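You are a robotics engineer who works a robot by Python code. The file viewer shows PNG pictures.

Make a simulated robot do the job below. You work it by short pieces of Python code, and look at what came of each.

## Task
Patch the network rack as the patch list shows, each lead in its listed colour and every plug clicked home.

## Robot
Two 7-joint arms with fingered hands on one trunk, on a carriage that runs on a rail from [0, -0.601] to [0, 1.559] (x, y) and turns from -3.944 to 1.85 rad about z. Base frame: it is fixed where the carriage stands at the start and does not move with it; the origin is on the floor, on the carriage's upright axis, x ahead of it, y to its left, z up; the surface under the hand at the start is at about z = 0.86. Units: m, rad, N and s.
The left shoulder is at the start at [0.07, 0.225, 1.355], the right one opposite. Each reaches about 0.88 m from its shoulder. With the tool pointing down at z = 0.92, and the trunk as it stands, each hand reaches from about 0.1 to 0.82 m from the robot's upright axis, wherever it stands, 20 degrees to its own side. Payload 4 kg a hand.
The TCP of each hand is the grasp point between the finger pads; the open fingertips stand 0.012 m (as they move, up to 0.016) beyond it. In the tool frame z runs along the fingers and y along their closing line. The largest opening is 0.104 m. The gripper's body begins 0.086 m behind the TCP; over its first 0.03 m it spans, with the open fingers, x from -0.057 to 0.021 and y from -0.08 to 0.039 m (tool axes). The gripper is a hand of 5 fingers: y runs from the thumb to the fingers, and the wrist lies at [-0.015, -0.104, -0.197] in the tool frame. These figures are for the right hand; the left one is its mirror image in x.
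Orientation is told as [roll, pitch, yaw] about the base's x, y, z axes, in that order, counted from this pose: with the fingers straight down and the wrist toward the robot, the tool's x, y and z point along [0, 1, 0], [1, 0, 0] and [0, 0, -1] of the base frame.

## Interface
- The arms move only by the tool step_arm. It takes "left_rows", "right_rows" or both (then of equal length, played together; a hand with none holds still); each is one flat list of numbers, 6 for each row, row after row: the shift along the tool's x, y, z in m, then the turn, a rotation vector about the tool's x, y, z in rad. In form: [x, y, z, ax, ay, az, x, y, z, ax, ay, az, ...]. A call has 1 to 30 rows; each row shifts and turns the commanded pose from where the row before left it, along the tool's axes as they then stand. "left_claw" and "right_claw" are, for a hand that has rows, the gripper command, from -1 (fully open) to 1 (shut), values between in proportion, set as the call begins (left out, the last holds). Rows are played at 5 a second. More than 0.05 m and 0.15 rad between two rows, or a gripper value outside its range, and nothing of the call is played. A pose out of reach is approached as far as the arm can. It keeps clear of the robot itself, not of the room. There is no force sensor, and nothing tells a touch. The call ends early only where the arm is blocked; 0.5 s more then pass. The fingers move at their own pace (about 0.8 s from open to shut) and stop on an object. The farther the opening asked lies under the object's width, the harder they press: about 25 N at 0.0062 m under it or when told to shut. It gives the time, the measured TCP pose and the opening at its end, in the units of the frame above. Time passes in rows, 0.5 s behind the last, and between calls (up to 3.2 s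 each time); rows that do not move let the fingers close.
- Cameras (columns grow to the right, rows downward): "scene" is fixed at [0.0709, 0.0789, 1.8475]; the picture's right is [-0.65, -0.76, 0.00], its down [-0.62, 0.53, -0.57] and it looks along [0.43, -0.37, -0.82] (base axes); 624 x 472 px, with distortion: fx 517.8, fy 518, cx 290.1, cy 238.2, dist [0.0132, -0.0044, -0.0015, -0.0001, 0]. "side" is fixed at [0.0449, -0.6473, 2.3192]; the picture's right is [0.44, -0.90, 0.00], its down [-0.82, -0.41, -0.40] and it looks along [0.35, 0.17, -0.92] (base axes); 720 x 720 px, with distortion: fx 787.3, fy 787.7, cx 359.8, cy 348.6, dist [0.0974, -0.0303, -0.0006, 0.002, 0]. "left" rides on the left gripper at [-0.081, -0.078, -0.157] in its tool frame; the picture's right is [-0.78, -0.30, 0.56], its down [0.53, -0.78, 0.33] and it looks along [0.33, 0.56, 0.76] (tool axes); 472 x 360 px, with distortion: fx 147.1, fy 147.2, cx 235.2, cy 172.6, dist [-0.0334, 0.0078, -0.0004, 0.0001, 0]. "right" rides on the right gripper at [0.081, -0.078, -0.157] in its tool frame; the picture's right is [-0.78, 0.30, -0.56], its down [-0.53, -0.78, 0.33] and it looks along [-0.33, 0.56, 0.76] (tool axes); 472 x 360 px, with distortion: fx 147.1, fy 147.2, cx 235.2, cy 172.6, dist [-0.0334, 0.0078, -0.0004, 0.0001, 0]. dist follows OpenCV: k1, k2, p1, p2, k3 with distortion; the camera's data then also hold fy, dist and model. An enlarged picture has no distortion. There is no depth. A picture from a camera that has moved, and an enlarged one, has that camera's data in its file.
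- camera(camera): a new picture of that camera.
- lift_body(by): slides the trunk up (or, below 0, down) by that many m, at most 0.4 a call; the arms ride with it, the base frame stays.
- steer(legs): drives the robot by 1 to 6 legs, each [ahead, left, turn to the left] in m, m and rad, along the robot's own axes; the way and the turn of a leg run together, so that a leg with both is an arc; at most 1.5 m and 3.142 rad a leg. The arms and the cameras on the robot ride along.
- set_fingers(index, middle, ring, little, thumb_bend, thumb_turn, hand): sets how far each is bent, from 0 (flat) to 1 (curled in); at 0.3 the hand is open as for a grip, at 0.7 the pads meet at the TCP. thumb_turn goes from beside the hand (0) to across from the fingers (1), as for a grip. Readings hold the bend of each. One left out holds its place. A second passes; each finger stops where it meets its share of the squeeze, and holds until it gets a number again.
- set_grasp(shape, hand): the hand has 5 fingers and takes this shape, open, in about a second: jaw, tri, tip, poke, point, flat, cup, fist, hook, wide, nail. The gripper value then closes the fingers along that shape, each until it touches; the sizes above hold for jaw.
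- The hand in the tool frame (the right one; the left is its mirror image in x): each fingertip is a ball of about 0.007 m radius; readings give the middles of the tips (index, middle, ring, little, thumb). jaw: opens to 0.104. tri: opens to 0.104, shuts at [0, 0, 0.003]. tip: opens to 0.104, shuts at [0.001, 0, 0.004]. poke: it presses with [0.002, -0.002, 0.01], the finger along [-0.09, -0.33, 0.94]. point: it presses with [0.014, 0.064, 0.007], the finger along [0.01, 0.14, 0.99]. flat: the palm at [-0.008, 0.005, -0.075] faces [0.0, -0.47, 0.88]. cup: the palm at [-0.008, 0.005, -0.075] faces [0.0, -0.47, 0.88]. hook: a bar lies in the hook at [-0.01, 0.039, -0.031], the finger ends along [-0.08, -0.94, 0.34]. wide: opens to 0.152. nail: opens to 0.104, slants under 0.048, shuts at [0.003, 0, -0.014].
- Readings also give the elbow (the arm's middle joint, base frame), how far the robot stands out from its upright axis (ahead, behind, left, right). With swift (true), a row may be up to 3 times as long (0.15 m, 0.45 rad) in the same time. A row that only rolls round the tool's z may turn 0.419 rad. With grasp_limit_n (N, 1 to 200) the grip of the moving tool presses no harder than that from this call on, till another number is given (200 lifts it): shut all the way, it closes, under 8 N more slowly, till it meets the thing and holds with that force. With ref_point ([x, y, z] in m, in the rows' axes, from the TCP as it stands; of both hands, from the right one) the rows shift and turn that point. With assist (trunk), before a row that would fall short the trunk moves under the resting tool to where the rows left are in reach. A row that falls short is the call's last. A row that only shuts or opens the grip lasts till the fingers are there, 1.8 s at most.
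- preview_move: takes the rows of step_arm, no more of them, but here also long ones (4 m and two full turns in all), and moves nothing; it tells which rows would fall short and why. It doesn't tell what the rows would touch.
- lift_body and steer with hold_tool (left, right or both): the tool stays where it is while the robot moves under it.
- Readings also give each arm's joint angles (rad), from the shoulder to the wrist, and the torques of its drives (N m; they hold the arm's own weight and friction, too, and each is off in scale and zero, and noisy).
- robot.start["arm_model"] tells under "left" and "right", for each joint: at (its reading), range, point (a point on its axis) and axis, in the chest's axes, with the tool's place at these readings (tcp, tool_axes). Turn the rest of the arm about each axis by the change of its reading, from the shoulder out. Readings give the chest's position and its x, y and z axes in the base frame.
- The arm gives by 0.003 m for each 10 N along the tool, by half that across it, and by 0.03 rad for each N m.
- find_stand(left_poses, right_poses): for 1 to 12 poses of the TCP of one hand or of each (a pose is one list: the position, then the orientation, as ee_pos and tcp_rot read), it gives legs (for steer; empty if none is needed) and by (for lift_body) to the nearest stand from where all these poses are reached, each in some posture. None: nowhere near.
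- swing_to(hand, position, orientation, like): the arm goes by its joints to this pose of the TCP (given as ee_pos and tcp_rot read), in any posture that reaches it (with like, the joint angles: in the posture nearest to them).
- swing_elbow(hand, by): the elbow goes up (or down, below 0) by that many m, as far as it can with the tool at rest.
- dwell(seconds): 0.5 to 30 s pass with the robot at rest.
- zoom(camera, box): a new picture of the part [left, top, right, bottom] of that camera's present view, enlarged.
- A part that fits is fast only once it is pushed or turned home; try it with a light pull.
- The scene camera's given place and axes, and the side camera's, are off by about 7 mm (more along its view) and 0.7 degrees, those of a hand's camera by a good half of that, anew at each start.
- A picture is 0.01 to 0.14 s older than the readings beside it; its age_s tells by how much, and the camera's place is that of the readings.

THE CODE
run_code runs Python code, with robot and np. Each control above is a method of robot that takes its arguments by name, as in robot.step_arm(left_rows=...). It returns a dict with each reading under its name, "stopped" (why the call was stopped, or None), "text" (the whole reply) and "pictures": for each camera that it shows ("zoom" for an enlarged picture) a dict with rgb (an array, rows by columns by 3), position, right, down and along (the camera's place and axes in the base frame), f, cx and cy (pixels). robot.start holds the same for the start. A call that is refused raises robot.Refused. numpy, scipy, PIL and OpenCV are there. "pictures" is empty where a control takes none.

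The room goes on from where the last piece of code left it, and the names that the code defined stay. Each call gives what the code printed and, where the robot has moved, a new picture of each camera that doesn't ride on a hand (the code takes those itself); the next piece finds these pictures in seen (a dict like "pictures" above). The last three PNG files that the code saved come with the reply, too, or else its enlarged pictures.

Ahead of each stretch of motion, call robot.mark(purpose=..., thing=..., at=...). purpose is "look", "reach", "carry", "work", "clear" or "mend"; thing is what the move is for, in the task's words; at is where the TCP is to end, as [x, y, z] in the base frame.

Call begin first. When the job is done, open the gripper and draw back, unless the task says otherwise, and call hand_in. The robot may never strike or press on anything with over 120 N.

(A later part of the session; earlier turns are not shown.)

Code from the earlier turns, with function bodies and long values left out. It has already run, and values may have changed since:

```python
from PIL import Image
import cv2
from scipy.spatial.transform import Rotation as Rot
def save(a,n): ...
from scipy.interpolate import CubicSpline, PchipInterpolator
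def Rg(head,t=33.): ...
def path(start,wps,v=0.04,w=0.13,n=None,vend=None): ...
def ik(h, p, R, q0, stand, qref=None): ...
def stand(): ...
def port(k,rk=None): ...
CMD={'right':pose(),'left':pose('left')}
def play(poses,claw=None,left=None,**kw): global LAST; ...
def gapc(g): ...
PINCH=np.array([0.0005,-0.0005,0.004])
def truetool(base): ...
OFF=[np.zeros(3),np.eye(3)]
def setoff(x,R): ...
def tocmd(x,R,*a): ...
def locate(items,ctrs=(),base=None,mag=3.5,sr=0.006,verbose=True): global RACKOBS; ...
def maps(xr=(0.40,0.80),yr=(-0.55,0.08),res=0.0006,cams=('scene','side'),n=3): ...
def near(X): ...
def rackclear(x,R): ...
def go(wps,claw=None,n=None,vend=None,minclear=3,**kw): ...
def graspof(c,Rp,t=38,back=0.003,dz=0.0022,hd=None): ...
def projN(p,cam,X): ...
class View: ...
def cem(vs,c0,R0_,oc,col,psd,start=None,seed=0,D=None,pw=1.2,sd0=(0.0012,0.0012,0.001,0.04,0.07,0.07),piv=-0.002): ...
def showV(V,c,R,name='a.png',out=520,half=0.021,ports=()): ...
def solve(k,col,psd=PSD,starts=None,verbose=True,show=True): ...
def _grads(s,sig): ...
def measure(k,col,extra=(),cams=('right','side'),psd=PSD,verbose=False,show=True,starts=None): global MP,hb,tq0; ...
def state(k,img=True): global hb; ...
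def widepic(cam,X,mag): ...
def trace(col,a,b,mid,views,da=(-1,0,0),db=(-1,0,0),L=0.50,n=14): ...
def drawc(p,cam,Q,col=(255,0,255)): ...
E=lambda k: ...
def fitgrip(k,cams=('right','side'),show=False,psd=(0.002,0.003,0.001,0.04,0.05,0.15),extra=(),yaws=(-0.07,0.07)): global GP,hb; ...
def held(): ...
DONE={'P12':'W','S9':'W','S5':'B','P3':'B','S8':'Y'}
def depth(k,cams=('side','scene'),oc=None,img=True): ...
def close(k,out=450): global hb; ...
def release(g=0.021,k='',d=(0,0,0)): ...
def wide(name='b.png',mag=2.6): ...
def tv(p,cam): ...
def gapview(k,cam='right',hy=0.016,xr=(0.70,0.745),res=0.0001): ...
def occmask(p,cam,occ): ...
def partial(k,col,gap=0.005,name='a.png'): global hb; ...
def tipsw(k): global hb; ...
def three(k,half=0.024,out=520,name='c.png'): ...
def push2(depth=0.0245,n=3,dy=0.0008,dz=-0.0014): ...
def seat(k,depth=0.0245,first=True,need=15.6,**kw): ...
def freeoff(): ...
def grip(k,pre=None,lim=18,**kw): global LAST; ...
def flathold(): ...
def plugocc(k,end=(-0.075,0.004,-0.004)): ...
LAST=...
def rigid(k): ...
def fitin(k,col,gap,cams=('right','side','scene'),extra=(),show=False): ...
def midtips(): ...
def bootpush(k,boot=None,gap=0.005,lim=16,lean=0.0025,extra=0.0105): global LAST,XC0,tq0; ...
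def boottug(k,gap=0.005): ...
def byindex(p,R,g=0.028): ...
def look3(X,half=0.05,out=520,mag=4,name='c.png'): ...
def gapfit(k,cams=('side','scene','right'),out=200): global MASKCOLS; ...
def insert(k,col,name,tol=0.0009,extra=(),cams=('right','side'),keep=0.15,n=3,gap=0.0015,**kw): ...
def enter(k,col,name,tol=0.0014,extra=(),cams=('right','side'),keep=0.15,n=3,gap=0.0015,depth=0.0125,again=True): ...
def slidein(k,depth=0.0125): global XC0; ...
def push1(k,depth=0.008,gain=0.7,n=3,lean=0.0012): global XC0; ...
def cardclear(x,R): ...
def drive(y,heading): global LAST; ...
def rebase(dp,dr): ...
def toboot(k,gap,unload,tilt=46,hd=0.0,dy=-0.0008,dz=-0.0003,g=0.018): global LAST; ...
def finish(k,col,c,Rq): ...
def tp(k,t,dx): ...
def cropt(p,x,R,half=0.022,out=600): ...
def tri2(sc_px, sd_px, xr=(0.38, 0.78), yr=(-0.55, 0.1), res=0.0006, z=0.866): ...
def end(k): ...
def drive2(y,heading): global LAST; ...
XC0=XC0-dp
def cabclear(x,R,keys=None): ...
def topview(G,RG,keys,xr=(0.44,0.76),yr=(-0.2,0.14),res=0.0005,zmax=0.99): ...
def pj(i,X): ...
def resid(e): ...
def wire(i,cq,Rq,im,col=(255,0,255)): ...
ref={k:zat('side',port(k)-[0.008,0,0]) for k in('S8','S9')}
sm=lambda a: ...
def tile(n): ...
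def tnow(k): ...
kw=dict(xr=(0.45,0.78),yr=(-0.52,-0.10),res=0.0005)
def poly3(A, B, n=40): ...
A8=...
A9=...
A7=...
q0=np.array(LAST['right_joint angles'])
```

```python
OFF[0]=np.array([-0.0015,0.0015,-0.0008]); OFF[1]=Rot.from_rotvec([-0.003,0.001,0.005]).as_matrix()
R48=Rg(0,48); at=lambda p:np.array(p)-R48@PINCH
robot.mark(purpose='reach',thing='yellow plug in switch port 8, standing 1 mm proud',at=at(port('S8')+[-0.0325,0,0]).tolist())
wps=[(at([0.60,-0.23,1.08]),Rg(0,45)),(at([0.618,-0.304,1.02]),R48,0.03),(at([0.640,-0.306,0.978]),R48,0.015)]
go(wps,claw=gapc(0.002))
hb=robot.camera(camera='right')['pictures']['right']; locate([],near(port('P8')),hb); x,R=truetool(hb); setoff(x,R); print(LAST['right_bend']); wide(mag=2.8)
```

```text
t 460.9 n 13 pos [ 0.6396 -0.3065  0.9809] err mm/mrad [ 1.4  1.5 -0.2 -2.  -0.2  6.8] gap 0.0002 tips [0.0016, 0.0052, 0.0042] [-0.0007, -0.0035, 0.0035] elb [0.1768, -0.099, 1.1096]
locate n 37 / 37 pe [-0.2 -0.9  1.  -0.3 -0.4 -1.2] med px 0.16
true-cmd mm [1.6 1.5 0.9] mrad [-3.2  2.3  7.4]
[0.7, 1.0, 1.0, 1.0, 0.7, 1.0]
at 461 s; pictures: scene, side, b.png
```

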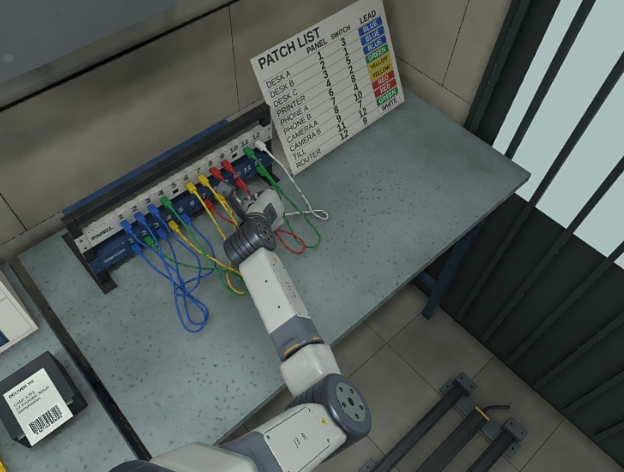

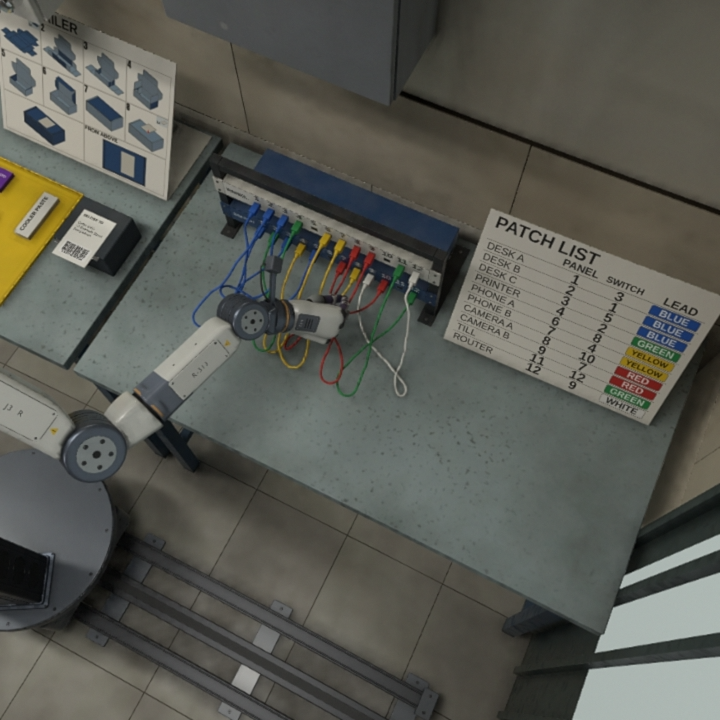

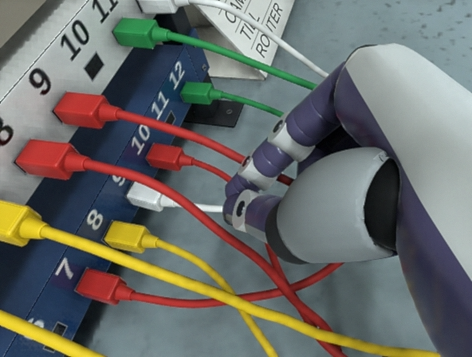

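```python
OFF[0]=np.array([0.0,0.0015,0.0005])
pS8=port('S8')+[-0.0335,-0.001,0.0]
go([(at([0.672,-0.299,0.956]),R48,0.016),(at(pS8+[-0.001,0,0.017]),R48,0.012)],minclear=0)
tipsw('S8'); wide(mag=2.8); print(LAST['right_bend']); three('S8',half=0.04,out=420)
```

```text
t 463.0 n 6 pos [ 0.7004 -0.294   0.9476] err mm/mrad [-0.6  1.3  0.2 -2.2  1.1  9.2] gap 0.0002 tips [0.0016, 0.0052, 0.0042] [-0.0007, -0.0035, 0.0035] elb [0.2429, -0.0769, 1.1022]
index-port [-34.   -6.4  17.5] thumb-port [-36.1   2.3  16.3] mid [-35.   -2.1  16.9] F [ 4.6  0.1 -2. ]
[0.7, 1.0, 1.0, 1.0, 0.7, 1.0]
at 463 s; pictures: scene, side, b.png, c.png
```

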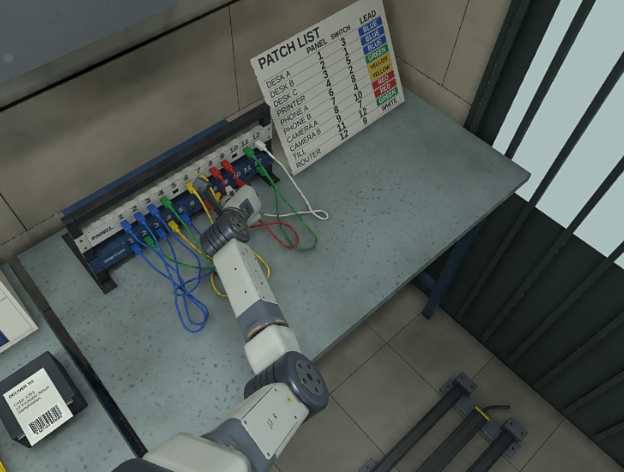

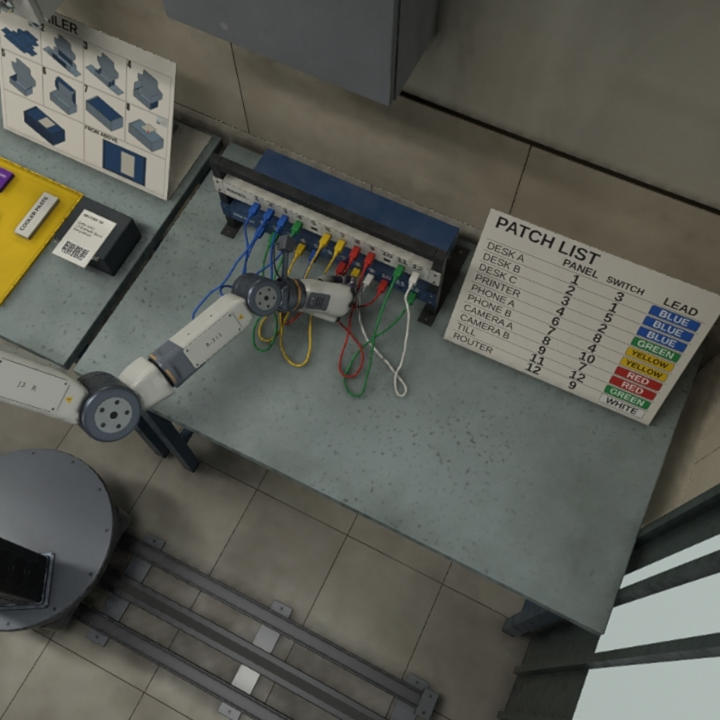

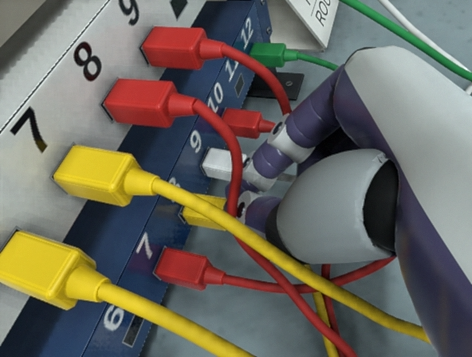

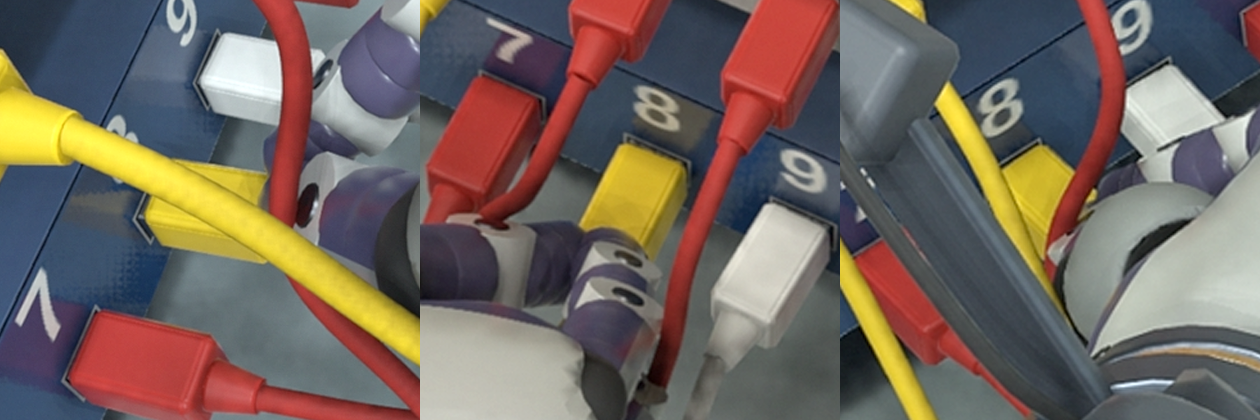

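```python
x,R=CMD['right']; d=np.array([0.0022,0.0008,-0.0175])
play([(x+d*s,R) for s in(0.0,0.12,0.45,0.82,1.0)],claw=gapc(0.016))
tipsw('S8'); print(LAST['right_bend']); three('S8',half=0.034,out=480)
```

```text
t 465.1 n 5 pos [ 0.7022 -0.2931  0.9311] err mm/mrad [-1.   1.4  1.2 -0.2  3.1  7.2] gap 0.0156 tips [0.0013, 0.0141, 0.0033] [-0.0006, -0.0169, 0.0027] elb [0.2484, -0.0756, 1.0986]
index-port [-33.1 -14.7   0.5] thumb-port [-34.9  16.3  -0.4] mid [-34.    0.8   0. ] F [ 5.1 -0.7 -5.1]
[0.63, 0.93, 0.95, 0.96, 0.65, 1.0]
at 465 s; pictures: scene, side, c.png
```

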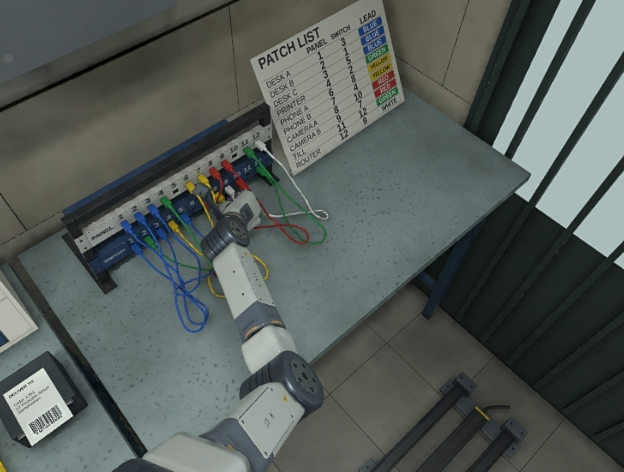

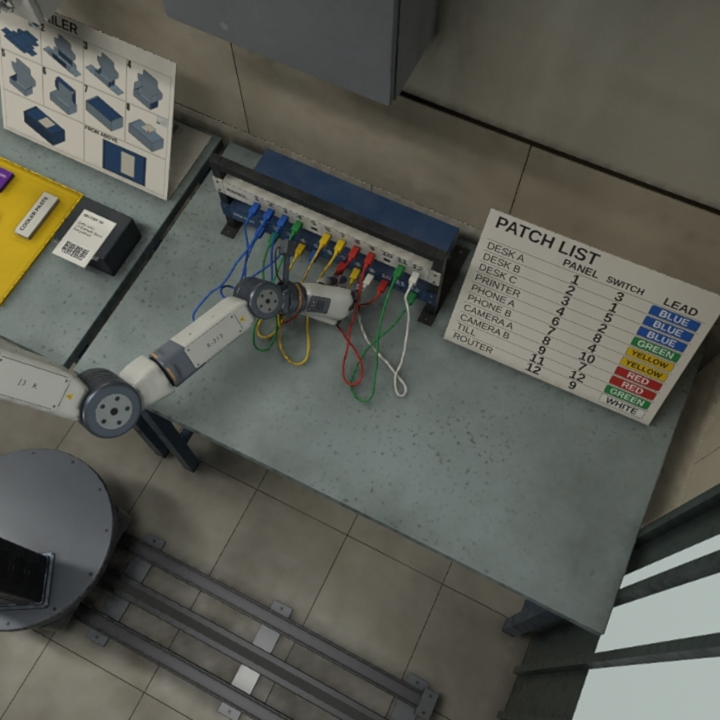

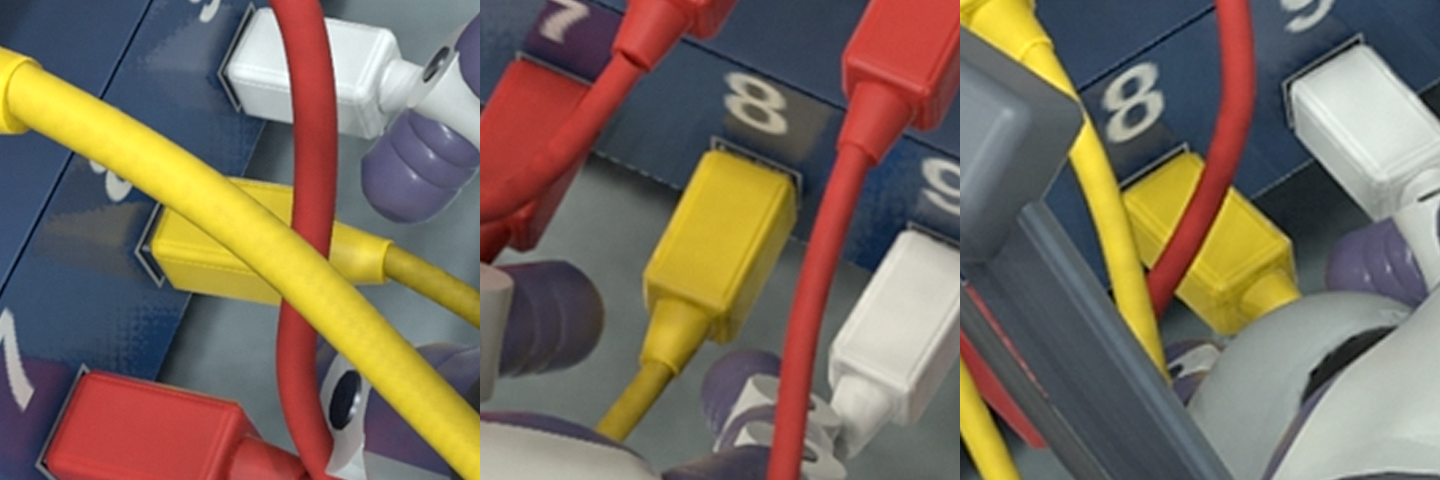

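```python
m=bootpush('S8',None,gap=0.002,lean=0.0038); print(LAST['right_bend'])
save(gapfit('S8',('side','scene'),out=400),'s.png')
```

```text
t 466.3 n 1 pos [ 0.7017 -0.2933  0.9309] err mm/mrad [-1.5  1.2  1.  -0.2  3.1  7.2] gap 0.002 tips [0.0026, 0.0076, 0.0036] [0.0006, -0.0075, 0.0032] elb [0.2518, -0.0728, 1.0992]
index-port [-32.5  -8.4   1. ] thumb-port [-34.1   6.7  -0.1] mid [-33.3  -0.8   0.5] F [0. 0. 0.]
t 467.4 n 4 pos [ 0.7048 -0.2909  0.9297] err mm/mrad [-10.9  -1.2   2.1  -2.1   7.1   0.2] gap 0.002 tips [0.0019, 0.0088, 0.004] [-0.0014, -0.0075, 0.003] elb [0.2577, -0.0728, 1.0971]
index-port [-29.4  -8.   -0.5] thumb-port [-32.2   8.3  -2.2] mid [-30.8   0.2  -1.3] F [22.2  1.6 -6.2]
[0.68, 1.0, 1.0, 1.0, 0.7, 1.0]
S8 score 3.29 gap -0.06 rpy [-0.6 -1.4  0.1] front yz [ 0.4 -0.4]
at 467 s; pictures: scene, side, c.png, s.png
```

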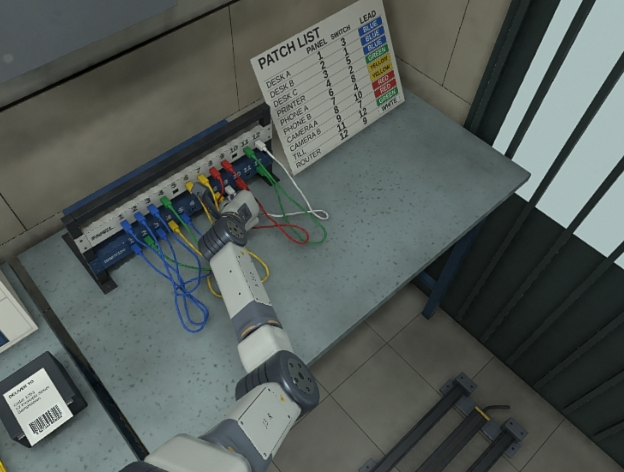

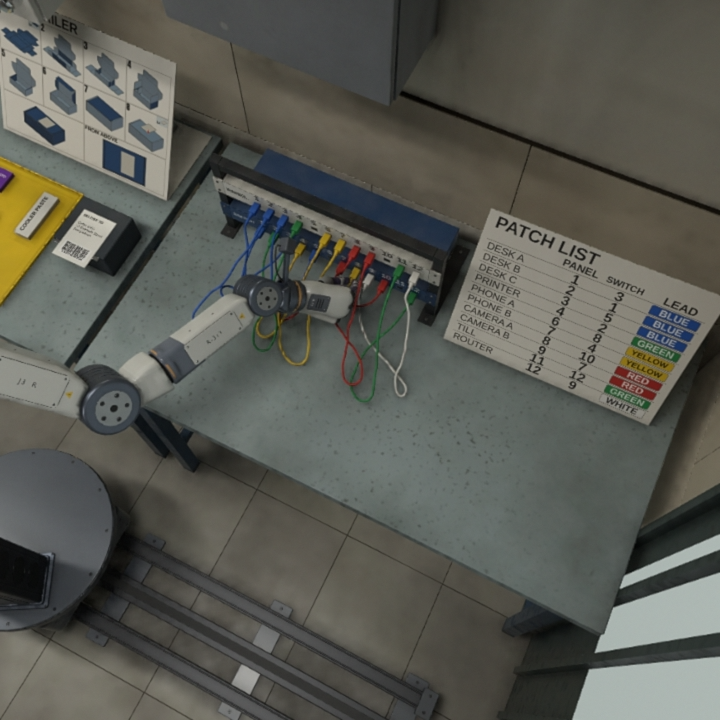

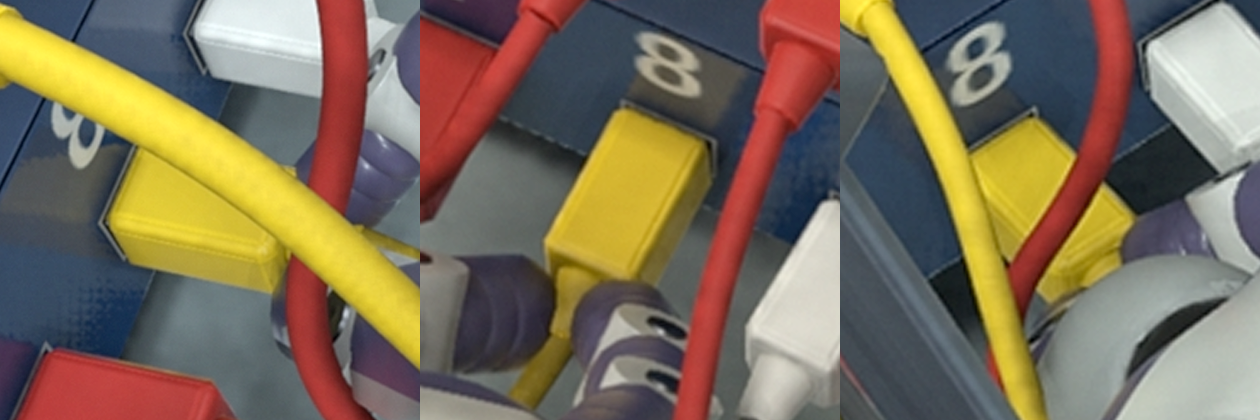

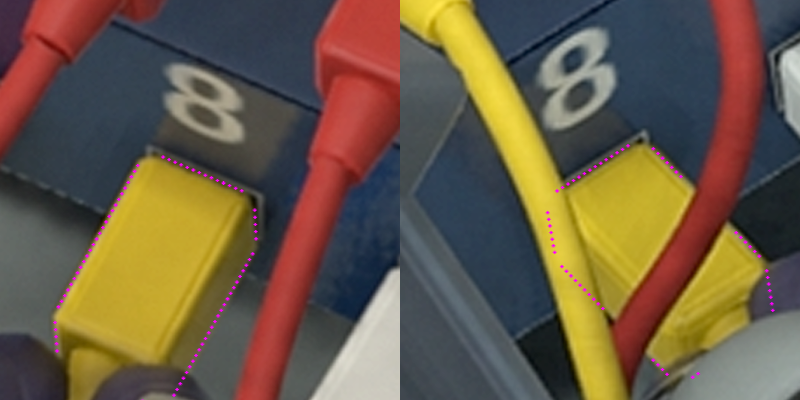

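```python
robot.mark(purpose='reach',thing='white plug in switch port 9, standing 1 mm proud',at=at(port('S9')+[-0.0325,0,0]).tolist())
x,R=CMD['right']; a=XC0+[0.001,0,0.0]; b=XC0+[0.0,-0.03106-0.0005,0.0]
rows=[a+[0.003,0.001,-0.0005],a,a+[-0.001,0,0.002],a+[-0.002,-0.001,0.011],a+[-0.003,-0.008,0.018],a+[-0.003,-0.020,0.019],b+[-0.002,0.002,0.017],b+[-0.001,0,0.010],b+[0,0,0.003],b]
play([(p,R) for p in rows],claw=gapc(0.016))
tipsw('S9'); print(LAST['right_bend']); three('S9',half=0.034,out=480); wide(mag=2.8)
```

```text
t 469.8 n 10 pos [ 0.705  -0.3231  0.9301] err mm/mrad [ 1.8  2.   0.7 -5.2  2.1 10.2] gap 0.0166 tips [0.0, 0.0151, 0.0035] [0.0002, -0.0156, 0.0031] elb [0.2615, -0.083, 1.1118]
index-port [-31.1 -14.9  -1.6] thumb-port [-31.3  15.8  -1.2] mid [-31.2   0.5  -1.4] F [ 8.7 -8.1 -7. ]
[0.63, 0.93, 0.95, 0.96, 0.63, 1.0]
at 470 s; pictures: scene, side, c.png, b.png
```

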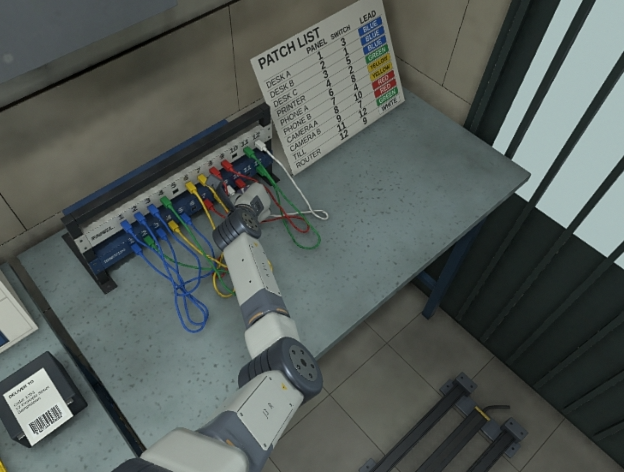

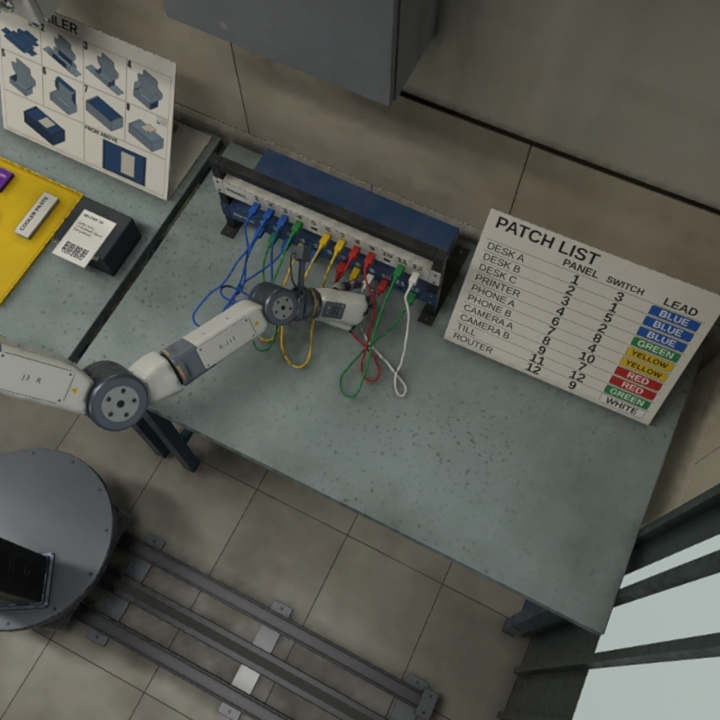

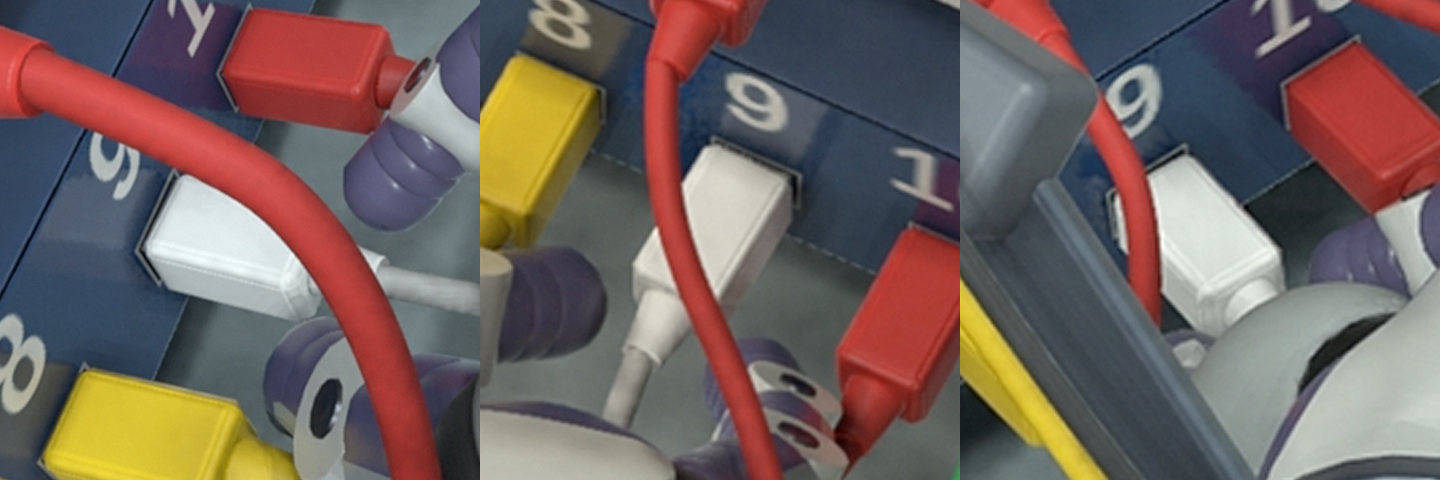

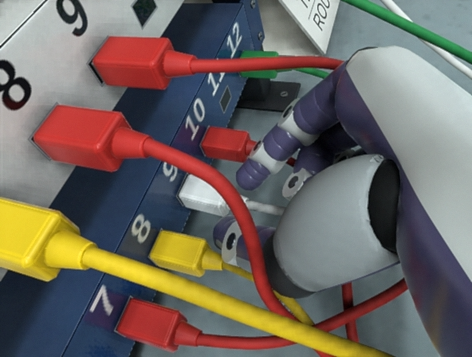

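```python
m=bootpush('S9',None,gap=0.0005,lean=0.0032); print(LAST['right_bend'])
save(gapfit('S9',('side','scene'),out=400),'s.png')
```

```text
t 471.1 n 1 pos [ 0.7037 -0.3217  0.9292] err mm/mrad [ 0.5  3.4 -0.2 -2.2  4.1  8.2] gap 0.0001 tips [0.0024, 0.0068, 0.005] [-0.0001, -0.0097, 0.0029] elb [0.261, -0.0862, 1.1129]
index-port [-29.5  -7.2  -1.4] thumb-port [-32.8   9.3  -1.9] mid [-31.1   1.1  -1.6] F [0. 0. 0.]
t 472.3 n 4 pos [ 0.7055 -0.3242  0.9299] err mm/mrad [-8.7 -1.1  0.7 -2.1  9.1  0.2] gap 0.0001 tips [0.0009, 0.0073, 0.0047] [-0.002, -0.0075, 0.0021] elb [0.2681, -0.0858, 1.1143]
index-port [-28.7  -8.5  -2.3] thumb-port [-32.5   6.3  -2.7] mid [-30.6  -1.1  -2.5] F [17.   1.7 -1.8]
[0.68, 1.0, 1.0, 1.0, 0.69, 1.0]
S9 score 4.07 gap -0.08 rpy [-2.5 -0.2  0.6] front yz [0.4 0.2]
at 472 s; pictures: scene, side, c.png, s.png
```

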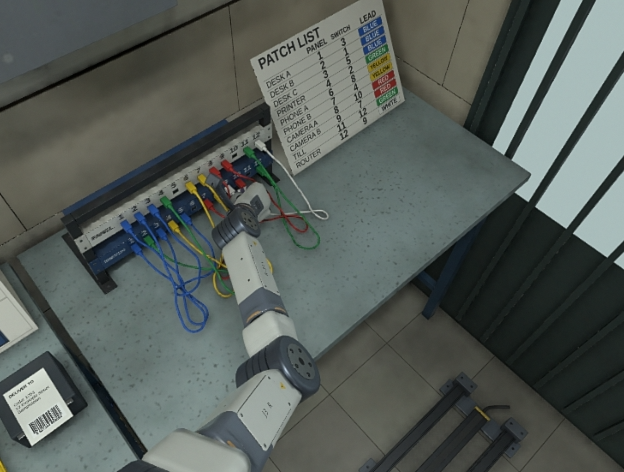

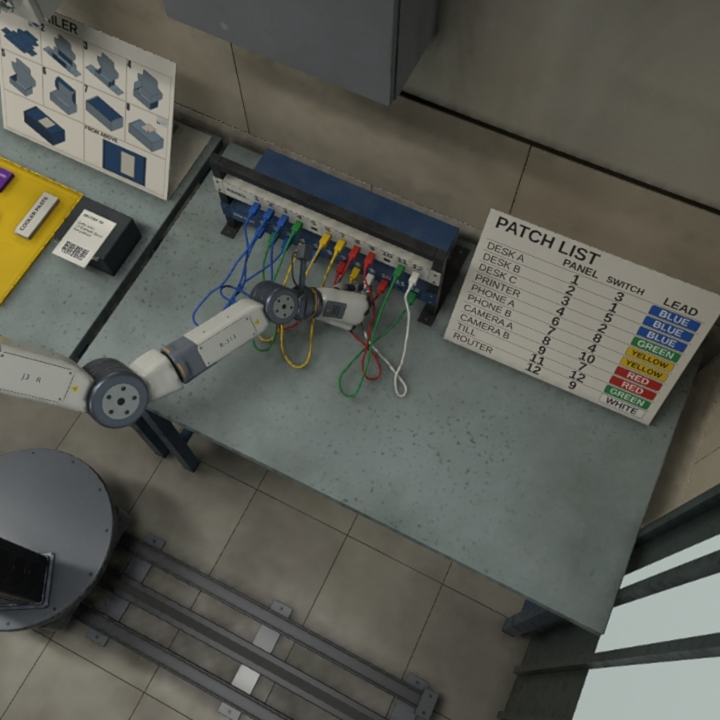

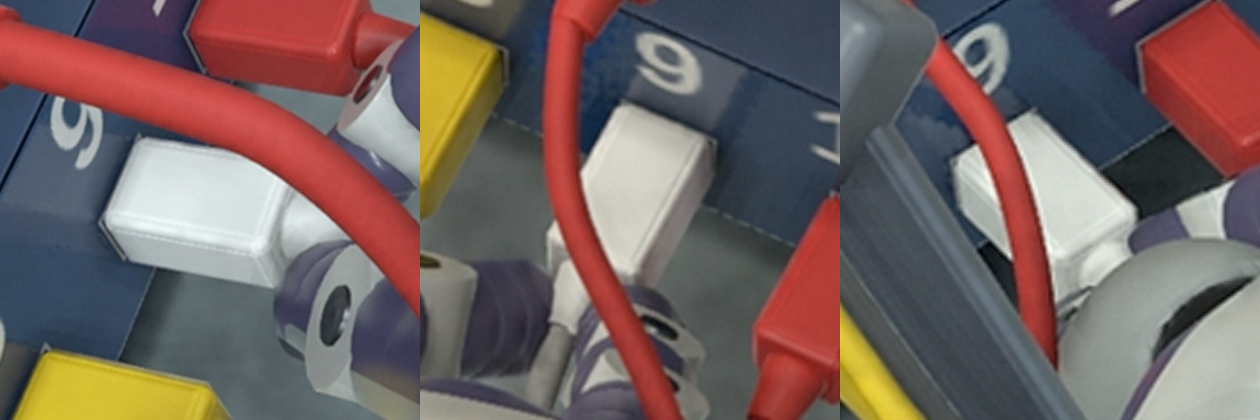

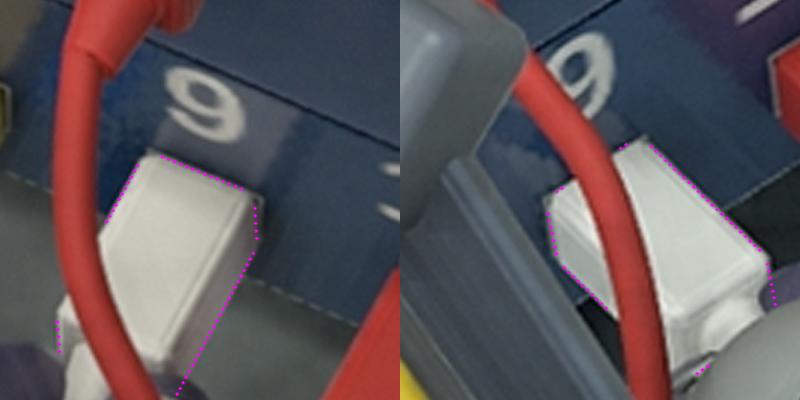

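```python
robot.mark(purpose='clear',thing='plug in switch port 9',at=at([0.625,-0.31,1.03]).tolist())
x,R=CMD['right']; a=XC0+[0.0,0,0.0]
rows=[(p,R) for p in[a+[0.003,0.001,-0.0005],a,a+[-0.001,0,0.002]]]
OFF[0]=np.array([0.0,0.0015,0.0])
rest=path(rows[-1],[tocmd(at([0.694,-0.321,0.947]),R48,0.012),tocmd(at([0.66,-0.314,0.98]),R48,0.018),tocmd(at([0.625,-0.31,1.03]),R48,0.02)])
play(rows+rest,claw=gapc(0.016)); print(LAST['right_bend'])
hb=robot.camera(camera='right')['pictures']['right']; locate([],near(port('P8')),hb); wide(mag=2.2)
```

```text
t 475.2 n 12 pos [ 0.6223 -0.3117  1.0312] err mm/mrad [ 0.6  0.3 -1.1 -3.2  3.1  8.2] gap 0.0164 tips [0.0003, 0.0155, 0.0042] [-0.0001, -0.016, 0.0029] elb [0.1602, -0.1165, 1.1267]
[0.63, 0.93, 0.95, 0.96, 0.64, 1.0]
locate n 53 / 53 pe [-0.5 -0.3  0.8 -0.5  0.3 -1.2] med px 0.11
at 475 s; pictures: scene, side, b.png
```

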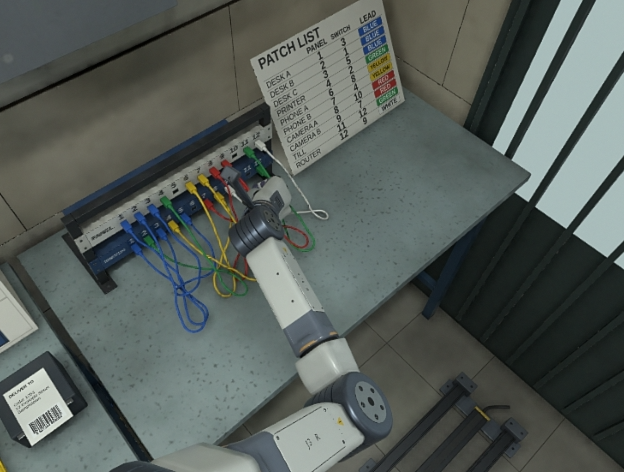

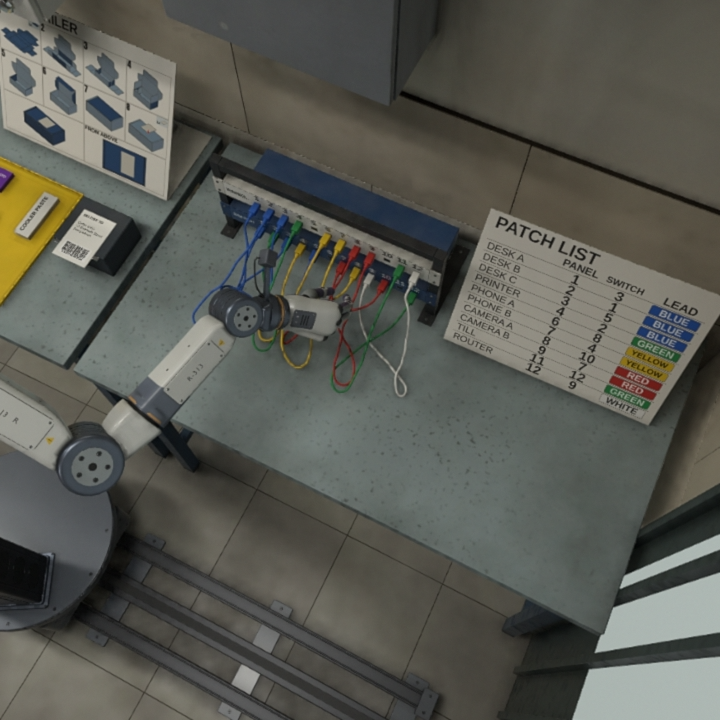

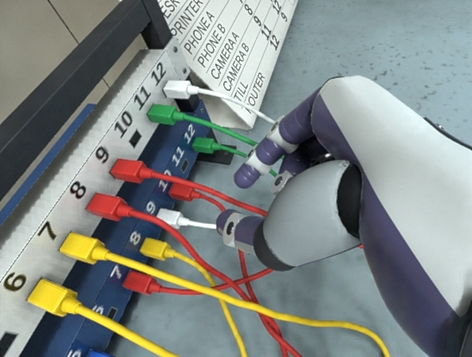

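```python
ims={}
for k in['P3','P6','P7','P8','P9','P11','P12','S5','S7','S8','S9','S10']:
    try: ims[k]=gapfit(k,('side','right')); cv2.putText(ims[k],k,(4,18),0,0.6,(255,255,0),2)
    except Exception as ex: print(k,'fail',ex)
ks=list(ims)
while len(ks)%4: ks.append(ks[-1])
save(np.vstack([np.hstack([ims[k] for k in ks[i:i+4]]) for i in range(0,len(ks),4)]),'all.png')
```

```text
P3 score 2.34 gap 1.74 rpy [-2.1  2.8 -1.3] front yz [-0.4  0.6]
P6 score 4.50 gap 0.40 rpy [-1.7 -2.5 -3. ] front yz [ 0.5 -0.1]
P7 score 4.44 gap 0.02 rpy [ 0.  -2.6  0.1] front yz [ 0.6 -0.4]
P8 score 4.02 gap 0.43 rpy [-0.3 -0.8 -0.3] front yz [ 0.4 -0.2]
P9 score 4.08 gap 0.43 rpy [-1.  -1.3  1.7] front yz [-0.1 -0.3]
P11 score 3.45 gap 0.42 rpy [-1.4 -2.  -0.5] front yz [ 0.4 -0.3]
P12 score 4.52 gap 0.82 rpy [-0.6 -0.5  2. ] front yz [-0.1  0.1]
S5 score 3.11 gap -0.50 rpy [-0.1 -5.5  1.9] front yz [ 0.6 -1. ]
S7 score 3.40 gap 0.04 rpy [-0.6 -2.8  1. ] front yz [ 0.4 -0.3]
S8 score 4.39 gap -0.06 rpy [ 0.2 -0.6  0.2] front yz [ 0.6 -0. ]
S9 score 4.16 gap 0.06 rpy [-2.4  1.5  0.5] front yz [0.4 0.2]
S10 score 3.05 gap 0.11 rpy [-0.5 -1.3 -0.9] front yz [ 0.4 -0.2]
at 475 s; pictures: all.png
```

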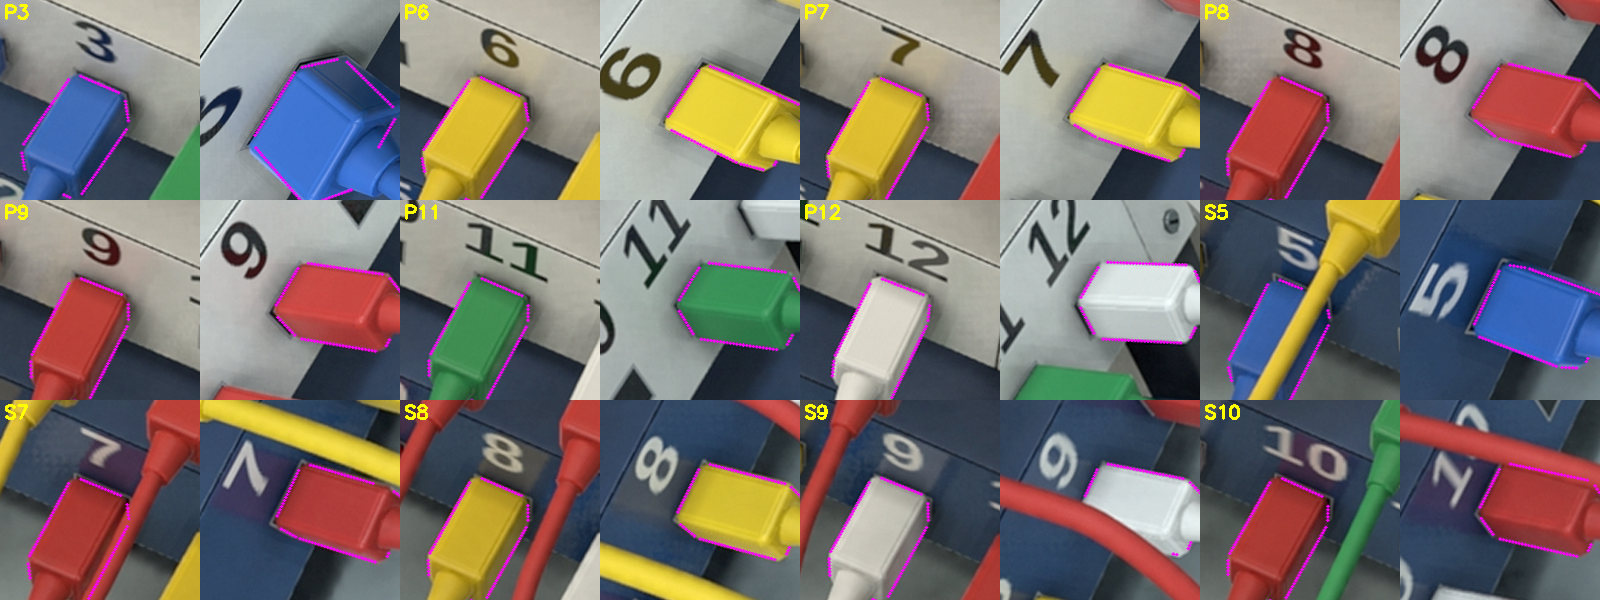

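```python
pe=np.array([0.46,-0.32,1.14]); robot.mark(purpose='clear',thing='patched rack',at=pe.tolist())
go([(np.array([0.58,-0.313,1.08]),Rg(0,44),0.03),(pe,Rg(0.1,36),0.04)],claw=-1.0)
print(LAST['right_finger_gap'])
ims={}
for k in ['P%d'%i for i in range(1,13)]+['S%d'%i for i in range(1,13)]:
    if k in DONE:
        try: ims[k]=gapfit(k,('side','scene')); cv2.putText(ims[k],k,(4,18),0,0.6,(255,255,0),2)
        except Exception as ex: print(k,'fail',ex)
ks=list(ims)
while len(ks)%4: ks.append(ks[-1])
save(np.vstack([np.hstack([ims[k] for k in ks[i:i+4]]) for i in range(0,len(ks),4)]),'all.png')
a=robot.zoom(camera='side',box=[170,150,450,430])['pictures']['zoom']['rgb']; b=robot.zoom(camera='side',box=[435,195,725-5,480])['pictures']['zoom']['rgb']
save(np.clip(np.hstack([cv2.resize(np.asarray(q).astype(np.uint8),(900,900),interpolation=cv2.INTER_CUBIC) for q in(a,b)])*1.3,0,255).astype(np.uint8),'fin.png')
q=robot.zoom(camera='scene',box=[70,110,350,340])['pictures']['zoom']['rgb']; save(np.clip(cv2.resize(np.asarray(q).astype(np.uint8),None,fx=2,fy=2,interpolation=cv2.INTER_CUBIC)*1.25,0,255).astype(np.uint8),'fin2.png')
```

```text
t 477.2 n 8 pos [ 0.4612 -0.3202  1.1398] err mm/mrad [ 1.2  1.3 -0.2 -6.5 -4.7 11.2] gap 0.0916 tips [0.0, 0.0587, 0.0016] [0.0, -0.0599, 0.0008] elb [0.0584, -0.1134, 1.1507]
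0.0916
P1 score 3.32 gap -0.06 rpy [ 0.  -1.5 -0.6] front yz [ 0.4 -0.2]
P2 score 3.33 gap 0.04 rpy [-0.6  2.  -0. ] front yz [0.4 0.2]
P3 score 3.28 gap 0.67 rpy [-0.9 -1.4 -0.5] front yz [ 0.  -0.2]
P4 score 3.54 gap 0.07 rpy [-0.7  0.8 -0.1] front yz [ 0.3 -0. ]
P6 score 4.73 gap 0.72 rpy [-0.4 -1.  -2.6] front yz [ 0.4 -0. ]
P7 score 4.66 gap 0.34 rpy [-1.2 -1.2 -0.2] front yz [ 0.4 -0.1]
P8 score 4.15 gap 0.69 rpy [-0.8 -0.1 -0.4] front yz [0.3 0.1]
P9 score 4.07 gap 0.63 rpy [-1.1 -0.8  1.5] front yz [-0.2 -0.1]
P11 score 3.55 gap 0.41 rpy [-1.4 -2.2 -0.5] front yz [ 0.4 -0.2]
P12 score 4.75 gap 0.43 rpy [-1.4  0.1  2. ] front yz [-0.1 -0.1]
S1 score 3.18 gap 0.06 rpy [-0.   1.1  0.1] front yz [0.4 0.1]
S2 score 3.22 gap 0.27 rpy [-0.5 -0.5  1.3] front yz [ 0.1 -0.1]
S3 score 3.24 gap 0.19 rpy [-0.7  0.3 -0.8] front yz [ 0.4 -0. ]
S4 score 4.48 gap -0.03 rpy [-0.2  1.   0.4] front yz [0.4 0.2]
S5 score 3.36 gap 0.47 rpy [-0.6 -0.8  2.2] front yz [-0.1 -0.2]
S7 score 3.51 gap 0.31 rpy [-2.5 -0.6  0.7] front yz [ 0.1 -0.2]
S8 score 4.28 gap 0.00 rpy [-1.1 -0.1  0. ] front yz [0.4 0.2]
S9 score 4.39 gap -0.05 rpy [-2.2  1.4  0.7] front yz [0.4 0.2]
S10 score 3.63 gap 0.66 rpy [ 1.1  0.6 -0.4] front yz [0.3 0.5]
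S12 score 2.87 gap 0.25 rpy [1.  2.3 0.5] front yz [0.4 0.3]
at 502 s; pictures: scene, side, all.png, fin.png, fin2.png
```

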